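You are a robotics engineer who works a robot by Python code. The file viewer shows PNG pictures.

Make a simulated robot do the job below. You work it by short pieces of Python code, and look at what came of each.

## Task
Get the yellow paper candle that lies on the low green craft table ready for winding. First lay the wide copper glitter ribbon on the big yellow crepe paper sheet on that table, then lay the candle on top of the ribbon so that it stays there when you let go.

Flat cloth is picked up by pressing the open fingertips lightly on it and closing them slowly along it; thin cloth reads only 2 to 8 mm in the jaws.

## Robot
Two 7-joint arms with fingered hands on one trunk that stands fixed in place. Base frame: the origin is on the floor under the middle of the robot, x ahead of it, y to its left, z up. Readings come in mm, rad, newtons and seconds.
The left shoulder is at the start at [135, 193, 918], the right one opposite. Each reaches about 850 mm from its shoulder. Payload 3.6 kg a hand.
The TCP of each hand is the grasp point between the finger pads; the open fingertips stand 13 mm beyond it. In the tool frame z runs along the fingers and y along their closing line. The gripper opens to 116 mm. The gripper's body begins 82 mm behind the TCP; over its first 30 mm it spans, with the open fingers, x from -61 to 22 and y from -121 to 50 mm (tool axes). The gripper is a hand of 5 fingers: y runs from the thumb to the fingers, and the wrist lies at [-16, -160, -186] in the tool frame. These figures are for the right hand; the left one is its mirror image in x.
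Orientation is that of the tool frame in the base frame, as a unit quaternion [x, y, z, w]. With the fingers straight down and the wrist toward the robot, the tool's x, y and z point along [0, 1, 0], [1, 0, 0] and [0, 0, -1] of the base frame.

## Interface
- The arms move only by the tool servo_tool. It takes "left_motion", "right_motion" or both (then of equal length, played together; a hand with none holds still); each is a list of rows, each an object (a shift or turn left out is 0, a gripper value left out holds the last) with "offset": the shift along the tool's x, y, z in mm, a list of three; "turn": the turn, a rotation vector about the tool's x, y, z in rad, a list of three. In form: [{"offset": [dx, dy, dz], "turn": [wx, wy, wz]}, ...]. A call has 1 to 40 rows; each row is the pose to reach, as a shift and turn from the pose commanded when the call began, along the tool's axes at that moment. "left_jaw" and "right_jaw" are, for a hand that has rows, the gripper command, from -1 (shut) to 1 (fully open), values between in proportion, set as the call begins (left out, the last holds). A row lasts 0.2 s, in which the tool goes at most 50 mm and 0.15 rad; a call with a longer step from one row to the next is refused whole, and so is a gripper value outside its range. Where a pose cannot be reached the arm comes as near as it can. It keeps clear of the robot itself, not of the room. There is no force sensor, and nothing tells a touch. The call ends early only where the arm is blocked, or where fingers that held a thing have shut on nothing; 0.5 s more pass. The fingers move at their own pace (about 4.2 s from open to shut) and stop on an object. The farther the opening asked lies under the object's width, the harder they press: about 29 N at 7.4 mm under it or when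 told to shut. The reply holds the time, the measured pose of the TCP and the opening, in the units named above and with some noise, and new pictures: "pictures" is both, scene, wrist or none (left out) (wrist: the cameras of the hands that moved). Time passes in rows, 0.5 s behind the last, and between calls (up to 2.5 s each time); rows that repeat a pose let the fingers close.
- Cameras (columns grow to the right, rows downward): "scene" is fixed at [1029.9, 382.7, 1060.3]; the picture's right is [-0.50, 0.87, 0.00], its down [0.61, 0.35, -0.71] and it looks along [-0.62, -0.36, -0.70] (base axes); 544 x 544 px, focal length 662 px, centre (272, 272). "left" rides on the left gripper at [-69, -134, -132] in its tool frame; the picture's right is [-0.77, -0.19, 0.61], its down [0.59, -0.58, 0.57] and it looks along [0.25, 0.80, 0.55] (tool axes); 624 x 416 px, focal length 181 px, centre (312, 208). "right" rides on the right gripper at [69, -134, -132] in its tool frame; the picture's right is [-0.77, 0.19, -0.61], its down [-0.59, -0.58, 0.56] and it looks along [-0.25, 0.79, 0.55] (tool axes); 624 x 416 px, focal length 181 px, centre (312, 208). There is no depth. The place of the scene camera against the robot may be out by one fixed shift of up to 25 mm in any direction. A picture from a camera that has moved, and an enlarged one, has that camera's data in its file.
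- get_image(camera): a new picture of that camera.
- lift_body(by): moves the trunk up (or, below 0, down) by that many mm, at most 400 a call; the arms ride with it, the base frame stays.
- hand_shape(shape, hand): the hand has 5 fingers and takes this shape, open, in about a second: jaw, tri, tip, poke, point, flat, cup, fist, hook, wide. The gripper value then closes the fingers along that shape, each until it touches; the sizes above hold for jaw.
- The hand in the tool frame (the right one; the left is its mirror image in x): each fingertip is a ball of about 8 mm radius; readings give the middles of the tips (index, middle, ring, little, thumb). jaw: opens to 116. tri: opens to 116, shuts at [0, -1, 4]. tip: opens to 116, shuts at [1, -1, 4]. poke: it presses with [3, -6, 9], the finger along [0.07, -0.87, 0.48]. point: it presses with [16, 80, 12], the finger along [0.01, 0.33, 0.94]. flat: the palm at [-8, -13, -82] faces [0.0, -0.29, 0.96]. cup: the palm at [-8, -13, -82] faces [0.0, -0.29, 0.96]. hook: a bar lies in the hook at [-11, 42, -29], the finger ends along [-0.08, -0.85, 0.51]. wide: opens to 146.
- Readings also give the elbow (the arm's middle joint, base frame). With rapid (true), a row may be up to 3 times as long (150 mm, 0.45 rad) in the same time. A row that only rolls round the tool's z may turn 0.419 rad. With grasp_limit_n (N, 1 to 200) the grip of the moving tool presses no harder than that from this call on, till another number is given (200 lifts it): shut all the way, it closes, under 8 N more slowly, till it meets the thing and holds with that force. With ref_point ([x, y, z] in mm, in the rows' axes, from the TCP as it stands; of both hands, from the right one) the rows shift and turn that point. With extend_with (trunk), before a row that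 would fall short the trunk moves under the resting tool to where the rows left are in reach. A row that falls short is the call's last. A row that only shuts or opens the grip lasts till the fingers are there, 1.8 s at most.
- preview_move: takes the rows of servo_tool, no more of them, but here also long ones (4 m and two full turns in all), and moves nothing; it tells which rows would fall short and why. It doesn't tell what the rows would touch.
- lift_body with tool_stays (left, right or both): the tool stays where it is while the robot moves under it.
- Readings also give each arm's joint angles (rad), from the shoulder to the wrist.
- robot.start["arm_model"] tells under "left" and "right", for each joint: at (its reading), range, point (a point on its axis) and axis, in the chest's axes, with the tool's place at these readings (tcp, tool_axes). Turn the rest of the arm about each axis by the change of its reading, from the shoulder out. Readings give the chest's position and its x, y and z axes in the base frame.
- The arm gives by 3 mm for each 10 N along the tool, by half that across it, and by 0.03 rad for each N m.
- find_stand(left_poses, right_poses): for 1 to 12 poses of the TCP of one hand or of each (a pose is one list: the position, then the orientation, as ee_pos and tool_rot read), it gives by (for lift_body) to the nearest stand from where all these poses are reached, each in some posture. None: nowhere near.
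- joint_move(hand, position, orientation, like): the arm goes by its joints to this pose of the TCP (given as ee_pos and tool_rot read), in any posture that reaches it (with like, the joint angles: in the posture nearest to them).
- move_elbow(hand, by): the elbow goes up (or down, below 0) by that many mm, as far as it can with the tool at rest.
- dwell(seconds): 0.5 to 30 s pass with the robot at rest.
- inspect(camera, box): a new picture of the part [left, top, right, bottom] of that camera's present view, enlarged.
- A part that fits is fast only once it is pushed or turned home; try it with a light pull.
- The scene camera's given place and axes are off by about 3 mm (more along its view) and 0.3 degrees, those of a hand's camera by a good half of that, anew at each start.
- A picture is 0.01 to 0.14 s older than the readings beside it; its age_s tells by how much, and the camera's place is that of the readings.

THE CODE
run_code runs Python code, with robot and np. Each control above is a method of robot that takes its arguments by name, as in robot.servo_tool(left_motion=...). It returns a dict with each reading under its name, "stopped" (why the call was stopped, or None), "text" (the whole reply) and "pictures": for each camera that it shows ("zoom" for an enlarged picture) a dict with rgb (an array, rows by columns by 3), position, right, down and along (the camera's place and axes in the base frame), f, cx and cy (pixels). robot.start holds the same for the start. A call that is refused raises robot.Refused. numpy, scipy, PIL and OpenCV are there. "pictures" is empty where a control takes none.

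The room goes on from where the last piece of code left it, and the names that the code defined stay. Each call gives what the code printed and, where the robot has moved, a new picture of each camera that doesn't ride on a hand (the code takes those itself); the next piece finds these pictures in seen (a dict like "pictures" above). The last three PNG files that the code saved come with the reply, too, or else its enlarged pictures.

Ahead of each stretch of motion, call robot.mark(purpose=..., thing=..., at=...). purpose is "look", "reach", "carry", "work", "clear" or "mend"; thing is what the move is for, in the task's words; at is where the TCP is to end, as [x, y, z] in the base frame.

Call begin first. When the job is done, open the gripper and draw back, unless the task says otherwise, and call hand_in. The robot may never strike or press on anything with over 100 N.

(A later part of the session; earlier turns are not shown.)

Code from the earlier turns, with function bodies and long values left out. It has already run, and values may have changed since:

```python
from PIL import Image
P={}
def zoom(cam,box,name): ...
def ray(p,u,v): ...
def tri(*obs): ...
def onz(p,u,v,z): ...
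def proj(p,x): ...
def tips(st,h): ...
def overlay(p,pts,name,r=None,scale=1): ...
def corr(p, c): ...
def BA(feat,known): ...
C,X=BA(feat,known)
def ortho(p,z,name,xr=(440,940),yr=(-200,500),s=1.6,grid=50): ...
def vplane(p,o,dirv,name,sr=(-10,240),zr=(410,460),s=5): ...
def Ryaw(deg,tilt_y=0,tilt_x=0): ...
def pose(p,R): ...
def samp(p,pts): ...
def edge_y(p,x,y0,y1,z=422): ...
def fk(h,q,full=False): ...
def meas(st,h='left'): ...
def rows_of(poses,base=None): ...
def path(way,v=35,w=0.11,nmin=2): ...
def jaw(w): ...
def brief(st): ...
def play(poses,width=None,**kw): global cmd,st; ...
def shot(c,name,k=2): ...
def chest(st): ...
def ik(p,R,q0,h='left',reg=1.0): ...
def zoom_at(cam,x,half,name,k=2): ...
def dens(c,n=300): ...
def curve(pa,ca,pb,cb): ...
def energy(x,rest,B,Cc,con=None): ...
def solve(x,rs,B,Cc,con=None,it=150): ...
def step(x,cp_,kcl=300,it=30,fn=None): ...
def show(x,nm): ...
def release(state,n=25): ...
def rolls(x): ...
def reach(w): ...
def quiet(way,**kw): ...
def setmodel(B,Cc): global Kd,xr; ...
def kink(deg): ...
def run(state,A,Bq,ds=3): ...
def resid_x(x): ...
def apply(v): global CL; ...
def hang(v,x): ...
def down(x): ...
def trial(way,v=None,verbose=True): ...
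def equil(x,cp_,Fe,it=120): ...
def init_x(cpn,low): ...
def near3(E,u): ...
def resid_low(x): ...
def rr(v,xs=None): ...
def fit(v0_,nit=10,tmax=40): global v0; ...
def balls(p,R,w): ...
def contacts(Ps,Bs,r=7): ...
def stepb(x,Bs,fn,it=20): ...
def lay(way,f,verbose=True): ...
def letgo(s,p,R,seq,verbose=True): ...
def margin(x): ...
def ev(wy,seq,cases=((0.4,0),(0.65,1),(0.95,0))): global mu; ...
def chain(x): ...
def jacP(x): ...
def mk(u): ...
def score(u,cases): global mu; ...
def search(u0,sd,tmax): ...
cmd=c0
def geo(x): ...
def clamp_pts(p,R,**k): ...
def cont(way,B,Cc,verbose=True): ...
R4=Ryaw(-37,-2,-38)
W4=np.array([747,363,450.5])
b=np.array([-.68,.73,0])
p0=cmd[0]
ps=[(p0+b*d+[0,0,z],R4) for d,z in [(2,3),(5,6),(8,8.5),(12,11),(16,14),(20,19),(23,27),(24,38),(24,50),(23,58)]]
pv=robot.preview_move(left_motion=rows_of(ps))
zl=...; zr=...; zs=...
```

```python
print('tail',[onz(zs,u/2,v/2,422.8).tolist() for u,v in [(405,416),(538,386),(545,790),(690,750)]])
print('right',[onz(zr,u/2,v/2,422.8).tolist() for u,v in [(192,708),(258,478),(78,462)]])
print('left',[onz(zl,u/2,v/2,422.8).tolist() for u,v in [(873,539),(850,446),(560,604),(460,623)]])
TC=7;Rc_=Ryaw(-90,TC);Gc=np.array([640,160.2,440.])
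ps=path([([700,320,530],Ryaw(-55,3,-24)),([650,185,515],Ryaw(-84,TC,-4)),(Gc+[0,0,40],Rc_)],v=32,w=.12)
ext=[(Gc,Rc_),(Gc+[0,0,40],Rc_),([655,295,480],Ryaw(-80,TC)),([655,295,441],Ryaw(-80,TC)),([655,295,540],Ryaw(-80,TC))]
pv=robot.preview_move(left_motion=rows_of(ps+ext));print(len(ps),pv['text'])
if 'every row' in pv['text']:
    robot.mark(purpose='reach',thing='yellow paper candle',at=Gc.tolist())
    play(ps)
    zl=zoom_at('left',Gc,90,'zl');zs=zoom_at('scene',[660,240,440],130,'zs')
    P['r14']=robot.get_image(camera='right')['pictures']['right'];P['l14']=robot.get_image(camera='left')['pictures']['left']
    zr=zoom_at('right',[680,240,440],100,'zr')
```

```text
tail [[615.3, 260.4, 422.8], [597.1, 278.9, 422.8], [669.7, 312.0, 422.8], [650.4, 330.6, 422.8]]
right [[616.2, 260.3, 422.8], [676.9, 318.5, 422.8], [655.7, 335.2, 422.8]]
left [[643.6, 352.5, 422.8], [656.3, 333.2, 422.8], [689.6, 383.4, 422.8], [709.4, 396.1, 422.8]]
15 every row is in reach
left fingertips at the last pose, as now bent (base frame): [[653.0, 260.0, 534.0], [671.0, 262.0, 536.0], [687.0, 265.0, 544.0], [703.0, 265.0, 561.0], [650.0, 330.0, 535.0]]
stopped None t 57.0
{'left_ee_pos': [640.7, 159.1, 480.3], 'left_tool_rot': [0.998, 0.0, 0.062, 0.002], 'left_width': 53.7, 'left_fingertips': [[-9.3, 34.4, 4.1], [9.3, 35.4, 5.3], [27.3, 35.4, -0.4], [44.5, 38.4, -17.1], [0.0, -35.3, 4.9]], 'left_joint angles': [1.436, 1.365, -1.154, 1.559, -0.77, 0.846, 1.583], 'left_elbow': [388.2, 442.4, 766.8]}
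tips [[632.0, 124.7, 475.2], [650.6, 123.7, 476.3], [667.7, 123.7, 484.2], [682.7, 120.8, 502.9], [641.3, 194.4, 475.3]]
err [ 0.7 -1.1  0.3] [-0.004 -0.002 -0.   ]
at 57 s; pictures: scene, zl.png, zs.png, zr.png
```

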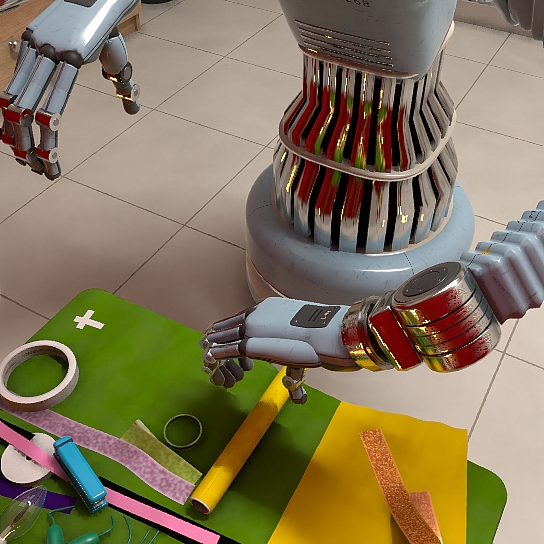

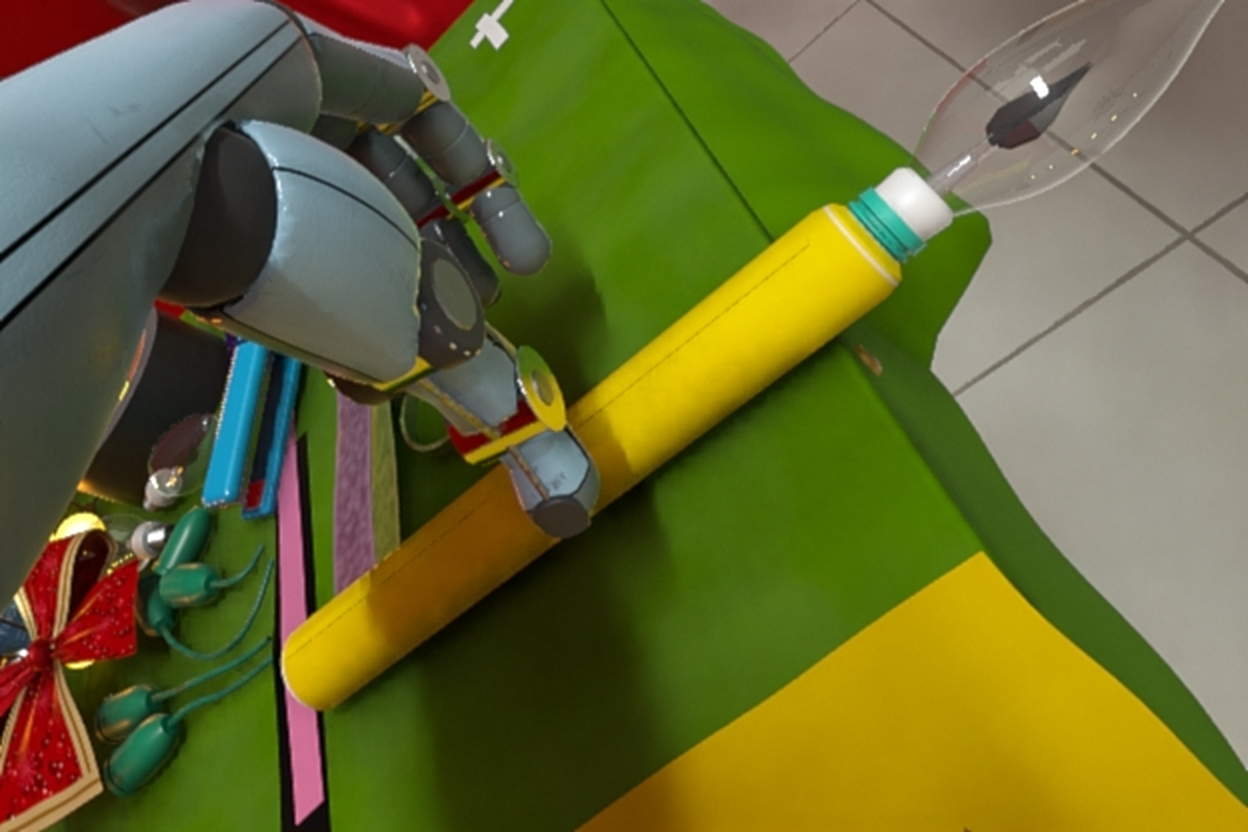

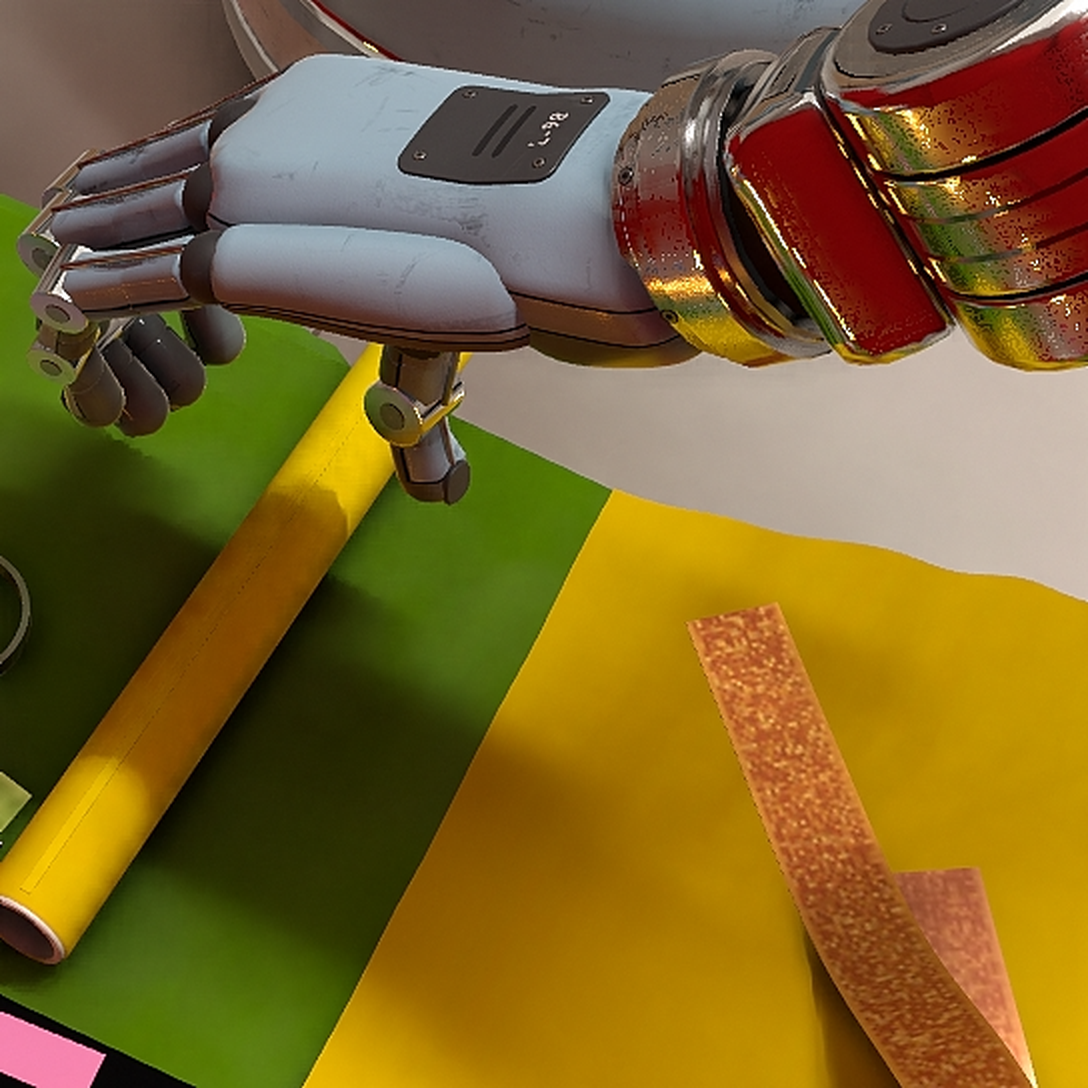

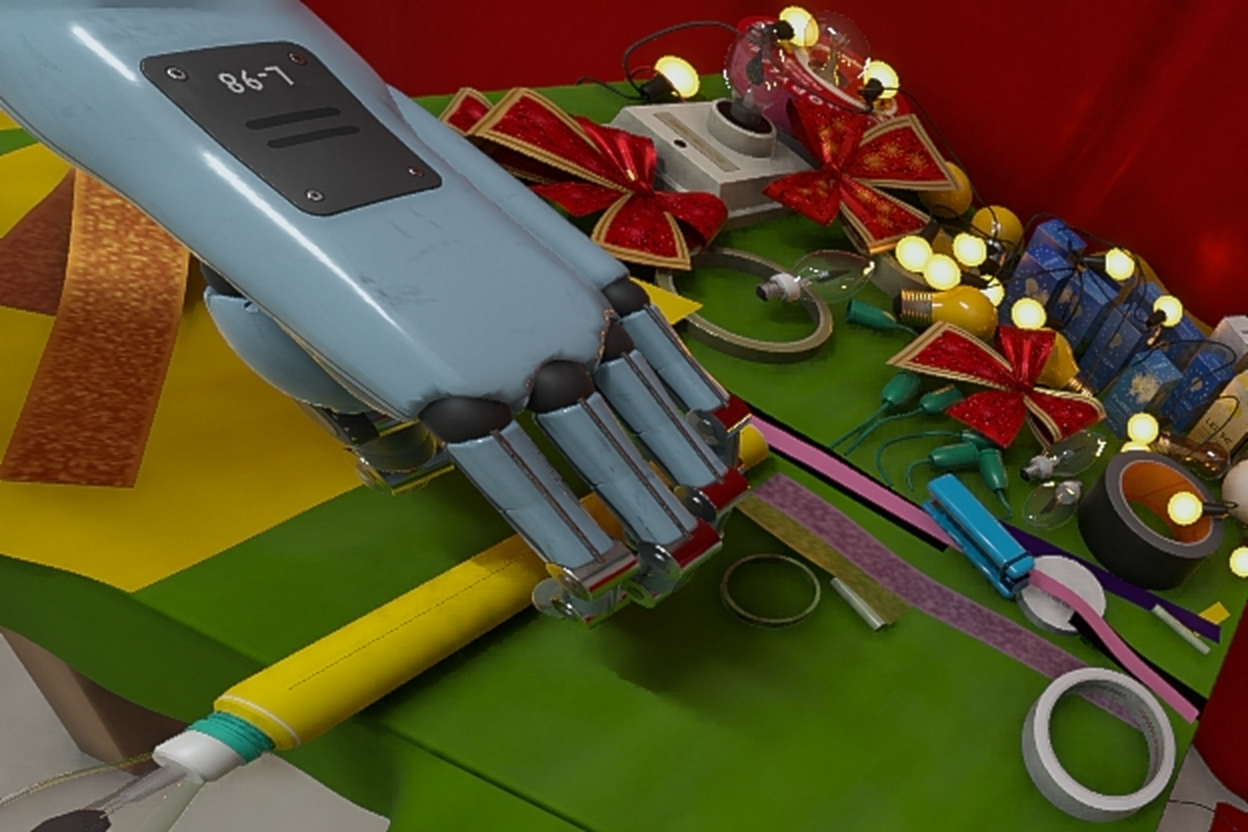

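```python
print([(round(edge_y(zl,x,135,160,435),1),round(edge_y(zl,x,160,190,435),1)) for x in (590,610,625,740)])
Gc=np.array([640,160.8,440.])
play(path([(Gc,Rc_)],v=12),width=40)
play([cmd]*2,width=12,grasp_limit_n=7)
zl=zoom_at('left',Gc,60,'zl');zs=zoom_at('scene',[660,160,440],90,'zs')
```

```text
[(np.float64(141.3), np.float64(174.6)), (np.float64(141.3), np.float64(174.5)), (np.float64(141.3), np.float64(174.6)), (np.float64(141.1), np.float64(174.9))]
stopped None t 58.5
{'left_ee_pos': [640.0, 160.9, 439.8], 'left_tool_rot': [0.998, 0.0, 0.062, 0.003], 'left_width': 42.0, 'left_fingertips': [[-9.1, 28.3, 5.8], [9.7, 27.0, 5.1], [27.2, 28.6, -0.9], [44.2, 30.5, -16.9], [0.0, -29.1, 4.9]], 'left_joint angles': [1.379, 1.297, -1.155, 1.478, -0.766, 0.831, 1.503], 'left_elbow': [391.1, 433.2, 741.7]}
tips [[631.7, 132.6, 433.1], [650.2, 133.9, 436.1], [666.9, 132.3, 444.2], [681.8, 130.5, 462.2], [640.6, 190.0, 434.8]]
err [ 0.   0.1 -0.2] [-0.006 -0.002 -0.   ]
stopped None t 59.7
{'left_ee_pos': [640.0, 160.9, 440.1], 'left_tool_rot': [0.998, 0.0, 0.062, 0.003], 'left_width': 20.7, 'left_fingertips': [[-8.5, 17.8, 4.7], [10.4, 16.8, 5.0], [26.8, 14.7, 0.3], [44.4, 16.3, -16.9], [-0.4, -19.5, 6.5]], 'left_joint angles': [1.379, 1.297, -1.155, 1.48, -0.766, 0.829, 1.503], 'left_elbow': [391.1, 433.2, 741.7]}
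tips [[632.1, 143.1, 434.5], [650.9, 144.1, 436.5], [666.6, 146.2, 443.2], [682.0, 144.7, 462.5], [640.4, 180.4, 433.5]]
err [0.  0.1 0.1] [-0.006 -0.002 -0.   ]
at 60 s; pictures: scene, zl.png, zs.png
```

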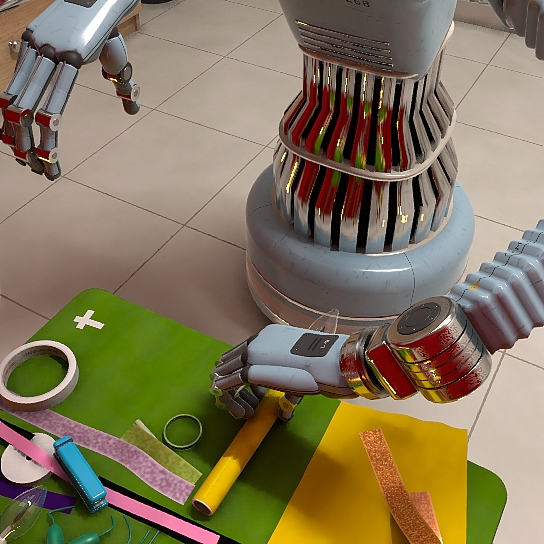

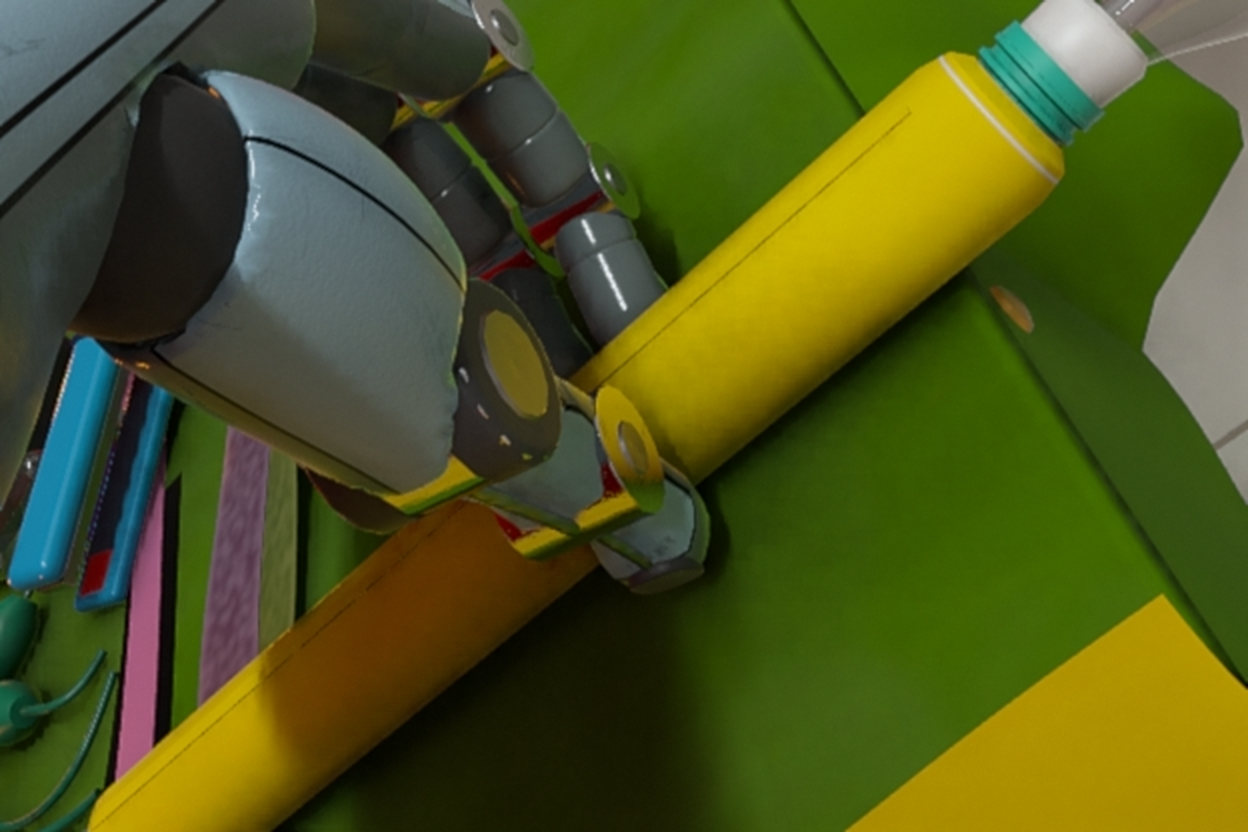

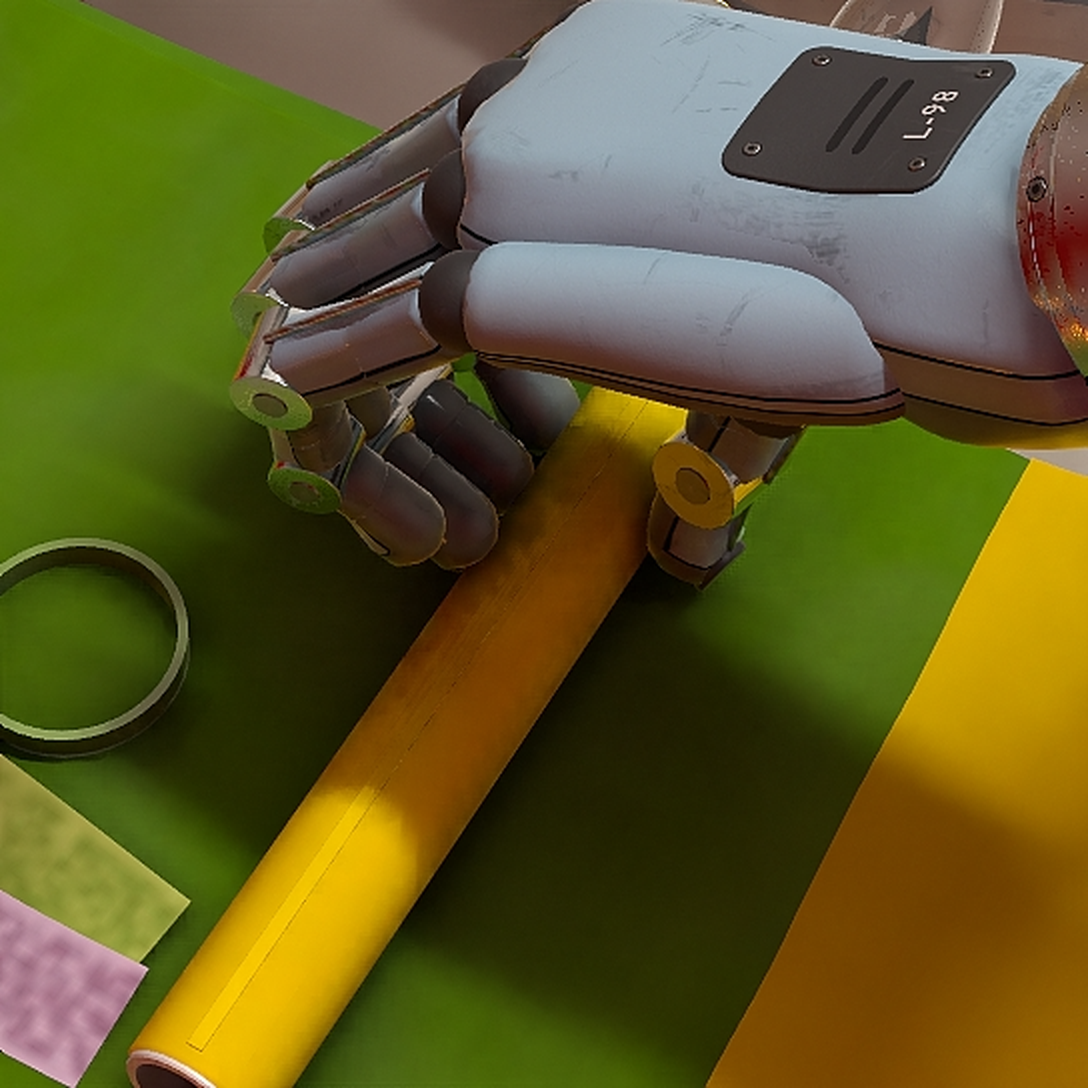

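```python
ref_l=corr(robot.get_image(camera='left')['pictures']['left'],C['left'])
Pc=np.array([642,302.0,440.8]);Rpl=Ryaw(-83,TC)
robot.mark(purpose='carry',thing='yellow paper candle',at=Pc.tolist())
ps=path([(Gc+[0,6,26],Rc_),([641,232,482],Ryaw(-86.5,TC)),(Pc+[0,-5,27],Rpl),(Pc+[0,0,9],Rpl)],v=17)
pv=robot.preview_move(left_motion=rows_of(ps+[(Pc,Rpl),(Pc+[0,0,110],Rpl)]));print(len(ps),pv['text'])
if 'every row' in pv['text']:
    play(ps)
    P['l15']=shot('left','left15');zs=zoom_at('scene',[660,300,440],110,'zs');zr=zoom_at('right',[690,310,440],75,'zr')
```

```text
16 every row is in reach
left fingertips at the last pose, as now bent (base frame): [[637.0, 283.0, 545.0], [655.0, 286.0, 547.0], [670.0, 290.0, 554.0], [685.0, 291.0, 573.0], [640.0, 322.0, 545.0]]
stopped None t 63.4
{'left_ee_pos': [640.8, 302.7, 449.5], 'left_tool_rot': [0.996, 0.06, 0.061, -0.003], 'left_width': 20.7, 'left_fingertips': [[-8.5, 17.8, 4.7], [9.9, 18.8, 4.8], [26.9, 13.9, 0.3], [43.3, 14.6, -15.9], [-0.4, -19.5, 6.5]], 'left_joint angles': [1.232, 1.438, -1.051, 1.243, -0.567, 1.038, 1.264], 'left_elbow': [354.4, 460.7, 760.5]}
tips [[635.1, 284.1, 443.8], [653.4, 285.3, 446.0], [669.0, 292.1, 452.5], [683.3, 293.2, 470.6], [638.9, 322.1, 443.0]]
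err [-1.2  0.7 -0.3] [-0.001 -0.    -0.002]
at 63 s; pictures: scene, left15.png, zs.png, zr.png
```

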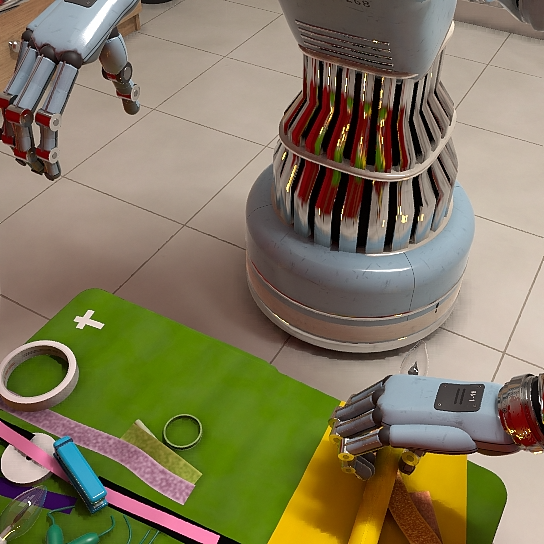

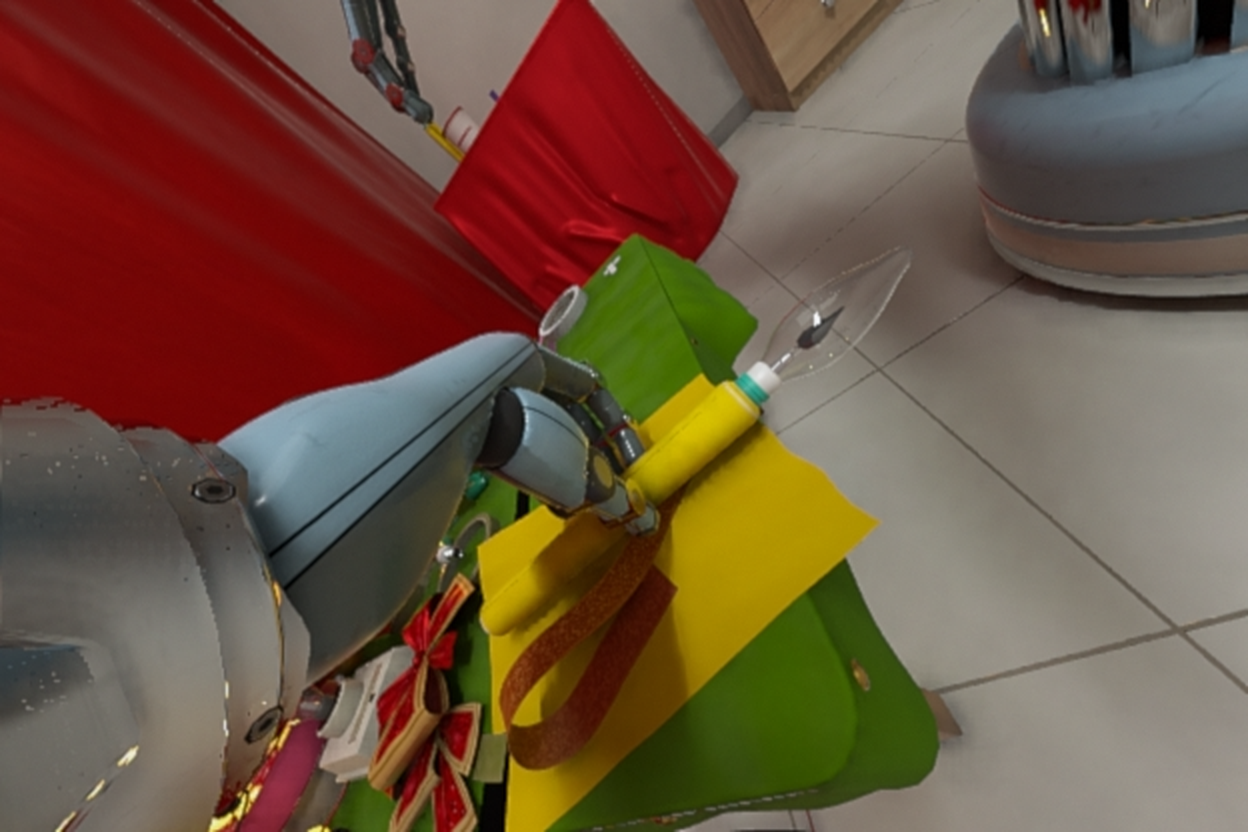

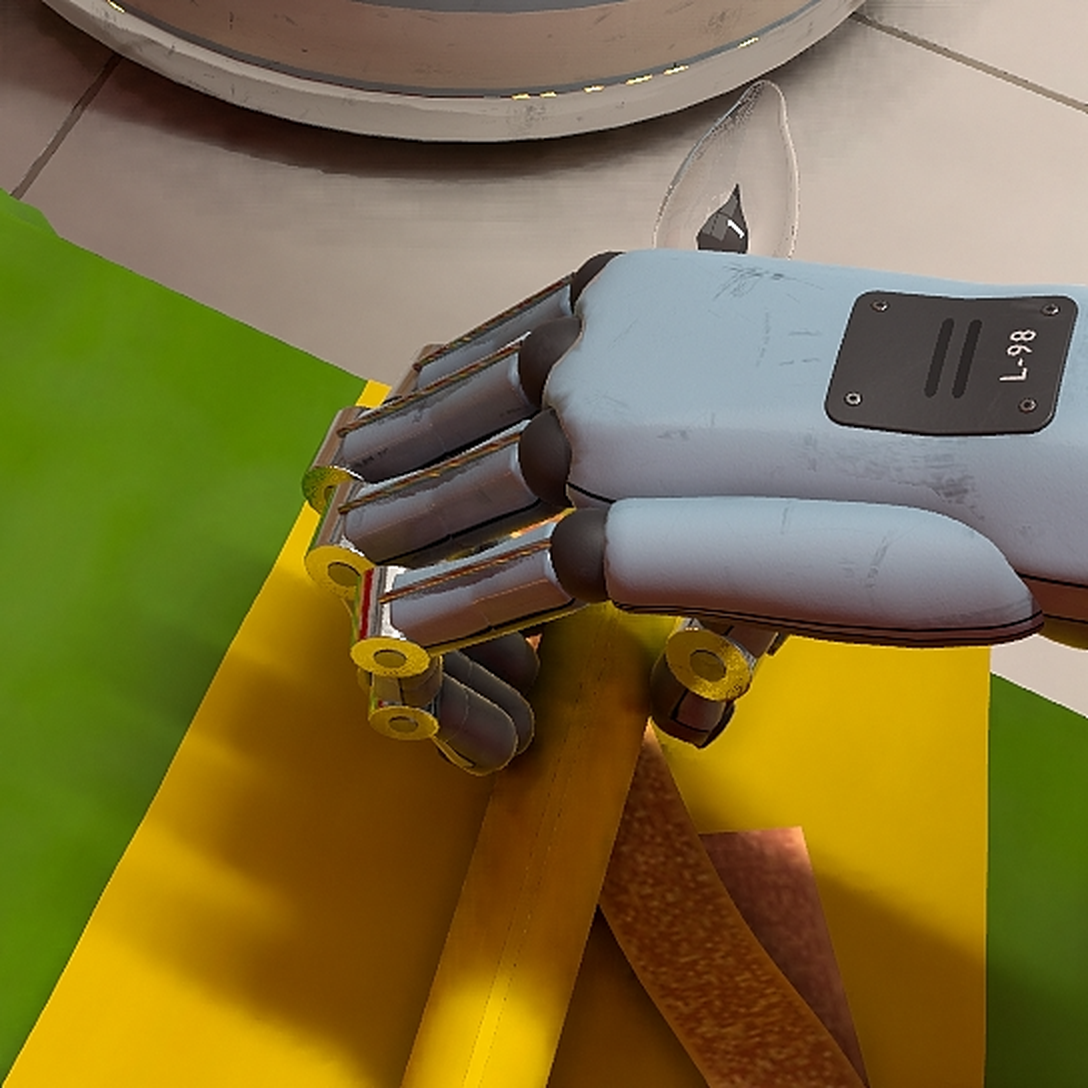

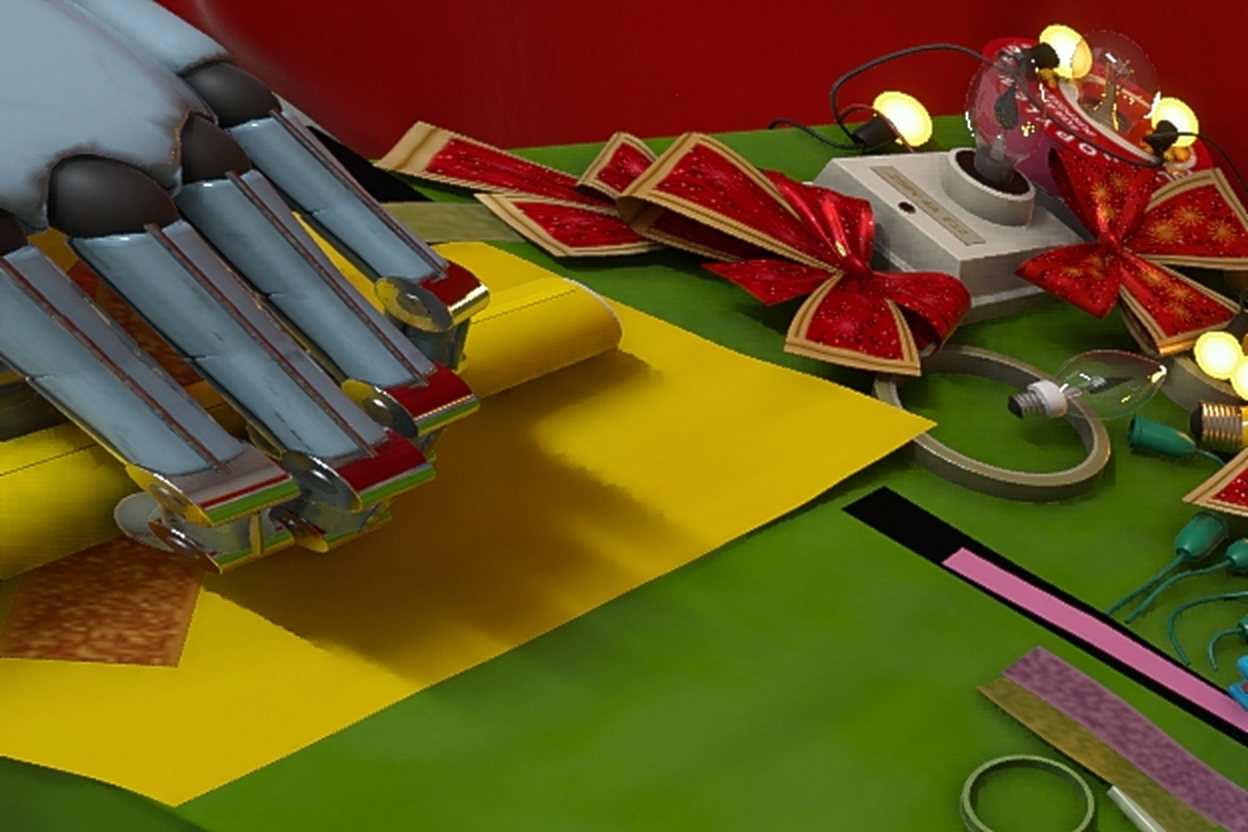

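```python
l15=corr(P['l15'],C['left'])
print('tip',tri((zs,765/2,81/2),(l15,908/2,248/2)))
print('base',tri((zr,592/2,312/2),(l15,496/2,617/2)))
a=Image.fromarray(ref_l['rgb']).crop((220,110,470,340)).resize((750,690),Image.LANCZOS);b_=Image.fromarray(l15['rgb']).crop((220,110,470,340)).resize((750,690),Image.LANCZOS)
Image.fromarray(np.hstack([np.array(a),np.array(b_)])).save('cmp.png')
```

```text
tip (array([475.5, 276. , 445.3]), [0.9, 0.9])
base (array([780.4, 323.1, 442.6]), [1.4, 1.4])
at 63 s; pictures: cmp.png
```

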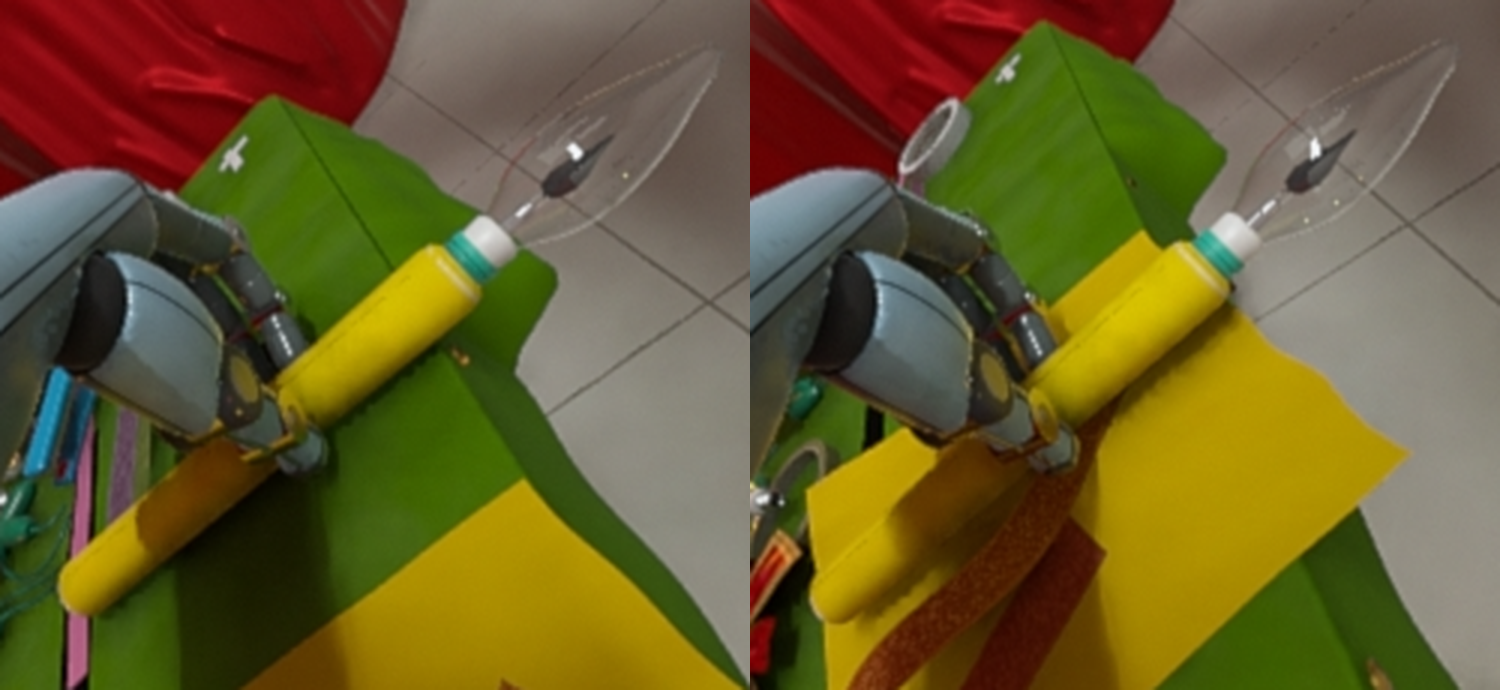

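```python
Pc=np.array([643,301.7,440.4])
play(path([(Pc,Rpl)],v=4))
robot.mark(purpose='clear',thing='yellow paper candle',at=[610,320,580])
play([cmd]*2,width=34,grasp_limit_n=4)
zlA=zoom_at('left',Pc,110,'zl');zsA=zoom_at('scene',[660,300,440],110,'zs');zrA=zoom_at('right',[690,310,440],75,'zr')
```

```text
stopped None t 64.6
{'left_ee_pos': [643.2, 300.2, 441.4], 'left_tool_rot': [0.996, 0.06, 0.061, -0.003], 'left_width': 19.8, 'left_fingertips': [[-9.2, 17.9, 4.0], [8.6, 17.2, 5.6], [26.9, 13.9, 0.3], [43.3, 14.6, -15.9], [-0.1, -20.0, 6.0]], 'left_joint angles': [1.227, 1.415, -1.052, 1.225, -0.572, 1.031, 1.253], 'left_elbow': [352.5, 459.2, 753.3]}
tips [[636.8, 281.4, 436.3], [654.4, 284.2, 436.9], [671.4, 289.6, 444.4], [685.7, 290.7, 462.5], [641.4, 320.1, 435.4]]
err [ 0.2 -1.5  1. ] [-0.001 -0.    -0.002]
stopped None t 66.2
{'left_ee_pos': [643.0, 301.6, 439.5], 'left_tool_rot': [0.996, 0.06, 0.061, -0.004], 'left_width': 33.2, 'left_fingertips': [[-8.5, 23.2, 5.6], [9.9, 24.8, 5.2], [27.0, 26.0, 0.1], [43.8, 27.8, -15.8], [-0.3, -25.9, 4.7]], 'left_joint angles': [1.229, 1.412, -1.052, 1.22, -0.572, 1.033, 1.251], 'left_elbow': [355.9, 455.3, 754.2]}
tips [[638.1, 277.6, 432.9], [656.4, 278.2, 435.5], [672.7, 279.0, 442.7], [687.6, 279.0, 460.5], [640.2, 327.3, 434.8]]
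err [ 0.  -0.1 -0.9] [ 0.001 -0.    -0.002]
at 66 s; pictures: scene, zl.png, zs.png, zr.png
```

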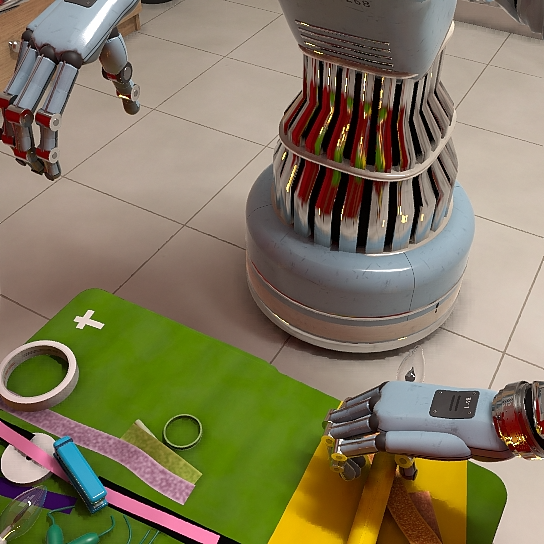

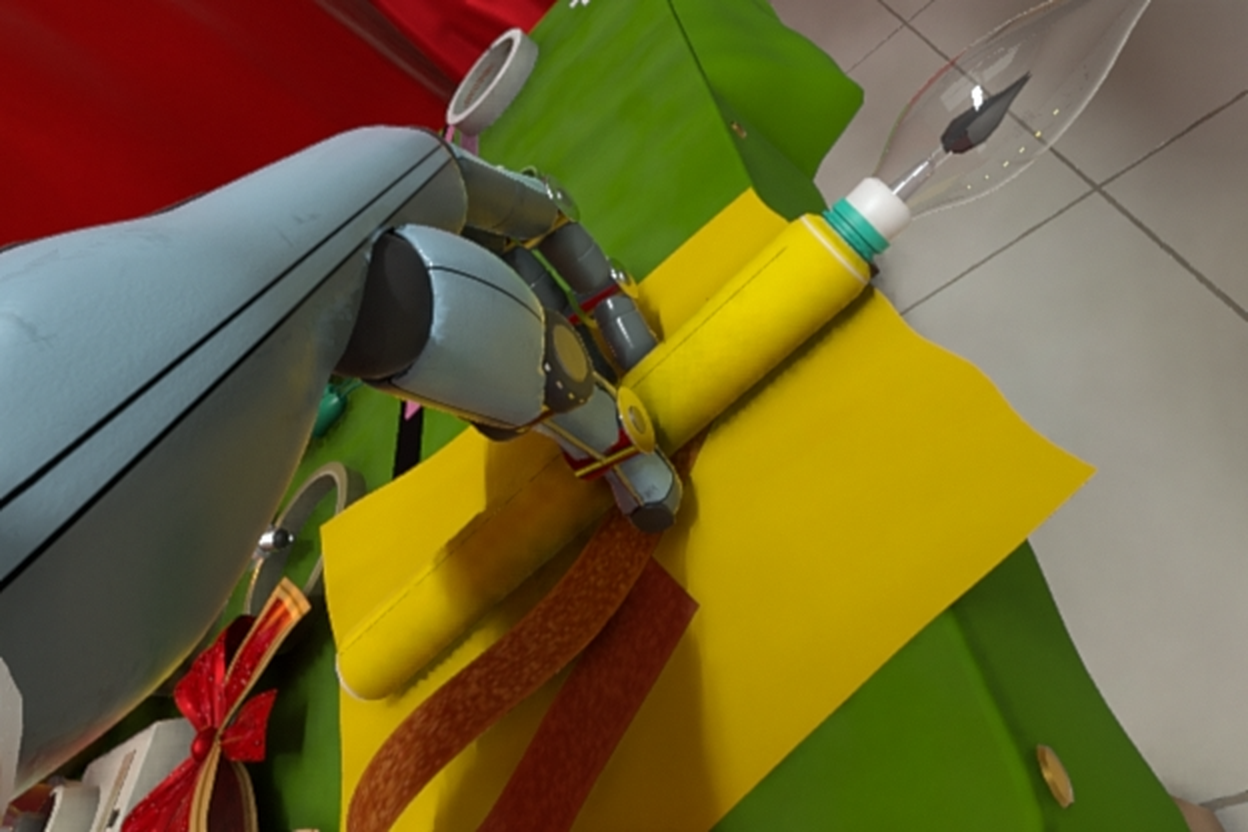

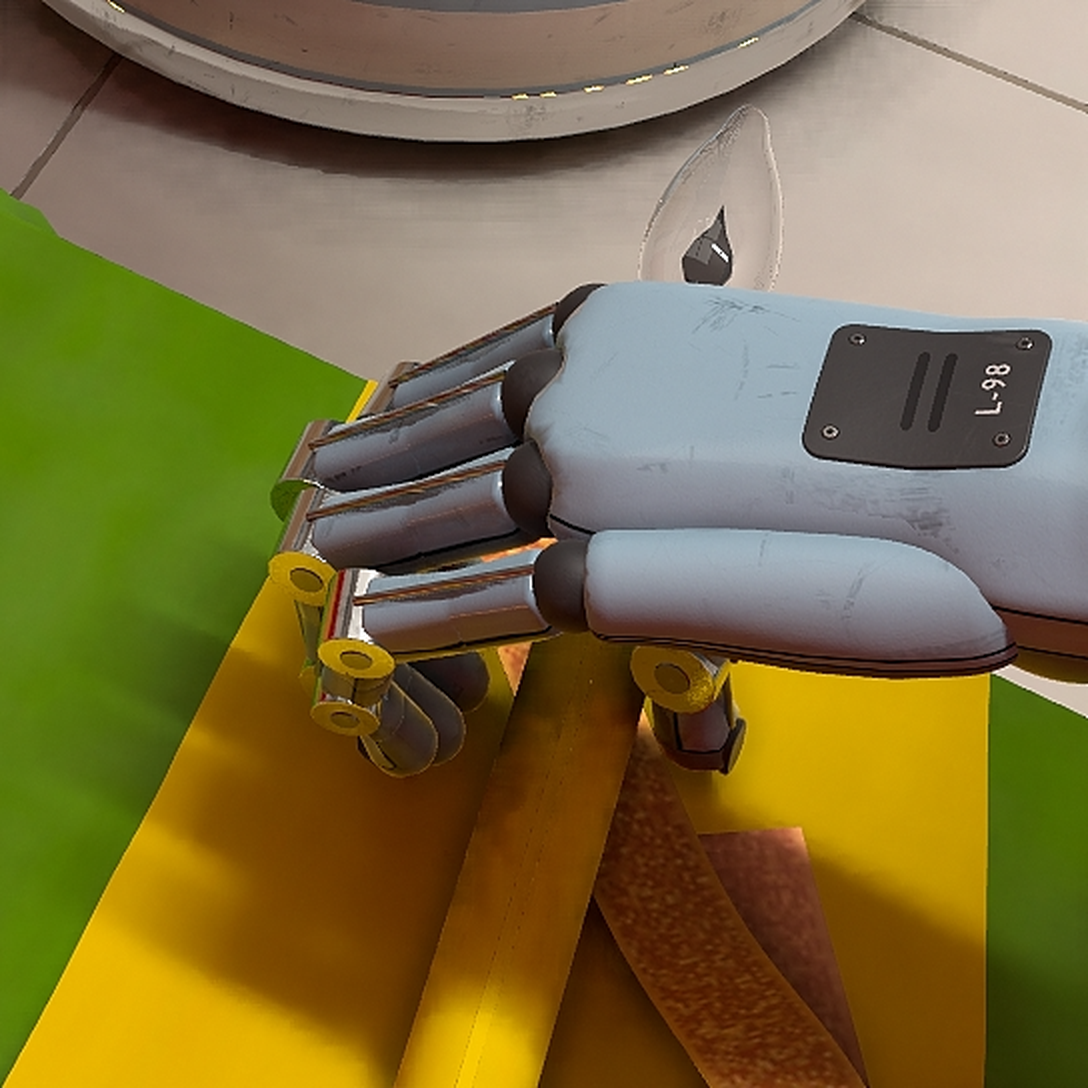

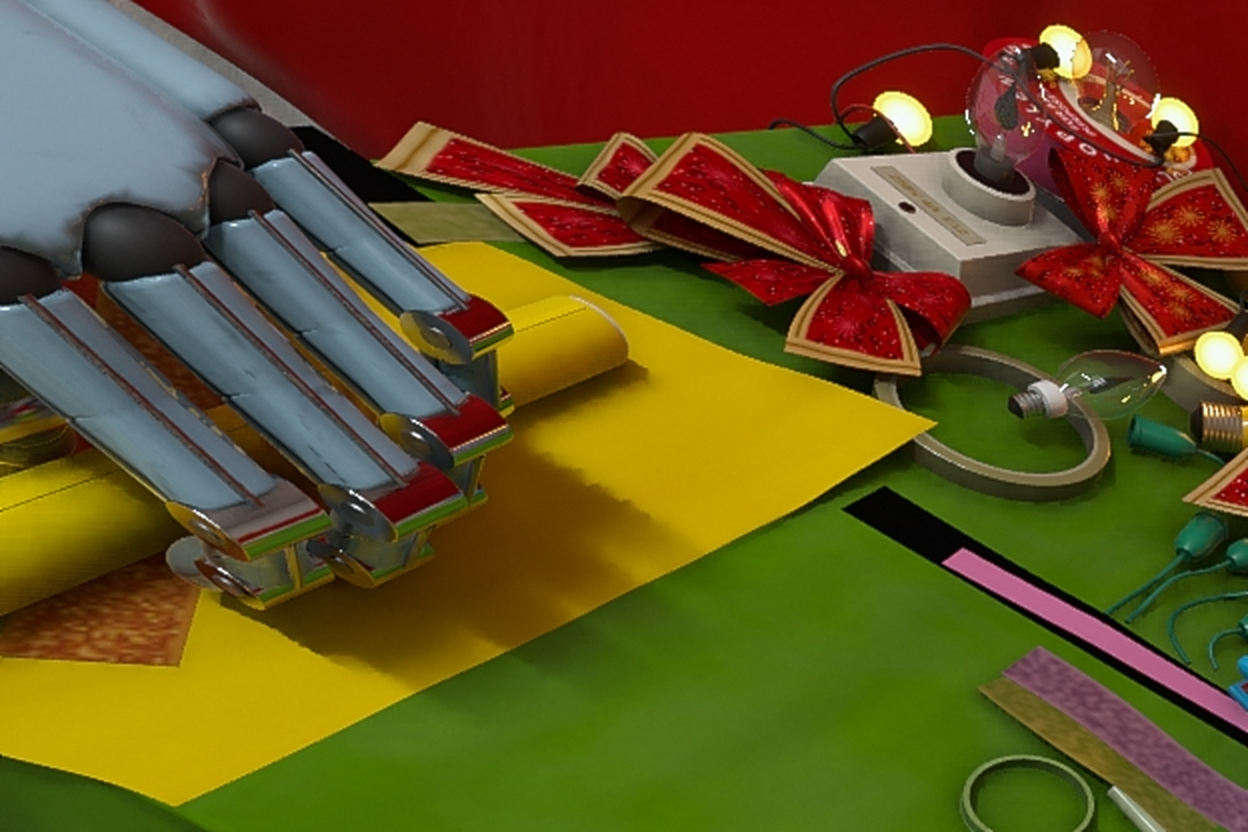

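```python
end=np.array([600,325,600.])
robot.mark(purpose='clear',thing='yellow paper candle',at=end.tolist())
ps=path([(Pc+[0,1,45],Rpl),(end,Ryaw(-68,TC))],v=18)
pv=robot.preview_move(left_motion=rows_of(ps));print(len(ps),pv['text'])
if 'every row' in pv['text']:
    play(ps,width=116,grasp_limit_n=20)
    zlB=zoom_at('left',[660,310,430],100,'zl');zsB=zoom_at('scene',[660,300,440],110,'zs');zrB=zoom_at('right',[690,310,440],75,'zr')
```

```text
15 every row is in reach
left fingertips at the last pose, as now bent (base frame): [[601.0, 300.0, 594.0], [618.0, 305.0, 596.0], [635.0, 311.0, 603.0], [649.0, 315.0, 621.0], [591.0, 348.0, 596.0]]
stopped None t 69.7
{'left_ee_pos': [599.9, 325.1, 599.1], 'left_tool_rot': [0.98, 0.189, 0.061, -0.012], 'left_width': 115.9, 'left_fingertips': [[-8.1, 66.4, 4.5], [9.6, 66.4, 4.5], [27.2, 66.8, 0.7], [43.5, 66.0, -18.8], [-0.1, -67.4, 4.6]], 'left_joint angles': [1.185, 1.96, -0.977, 1.726, -0.342, 0.833, 1.499], 'left_elbow': [265.8, 482.7, 893.7]}
tips [[617.7, 260.7, 593.6], [634.0, 267.2, 595.8], [649.9, 273.2, 601.8], [662.4, 279.0, 623.1], [575.3, 387.8, 594.6]]
err [-0.1  0.1 -0.9] [ 0.001 -0.002 -0.003]
at 70 s; pictures: scene, zl.png, zs.png, zr.png
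```

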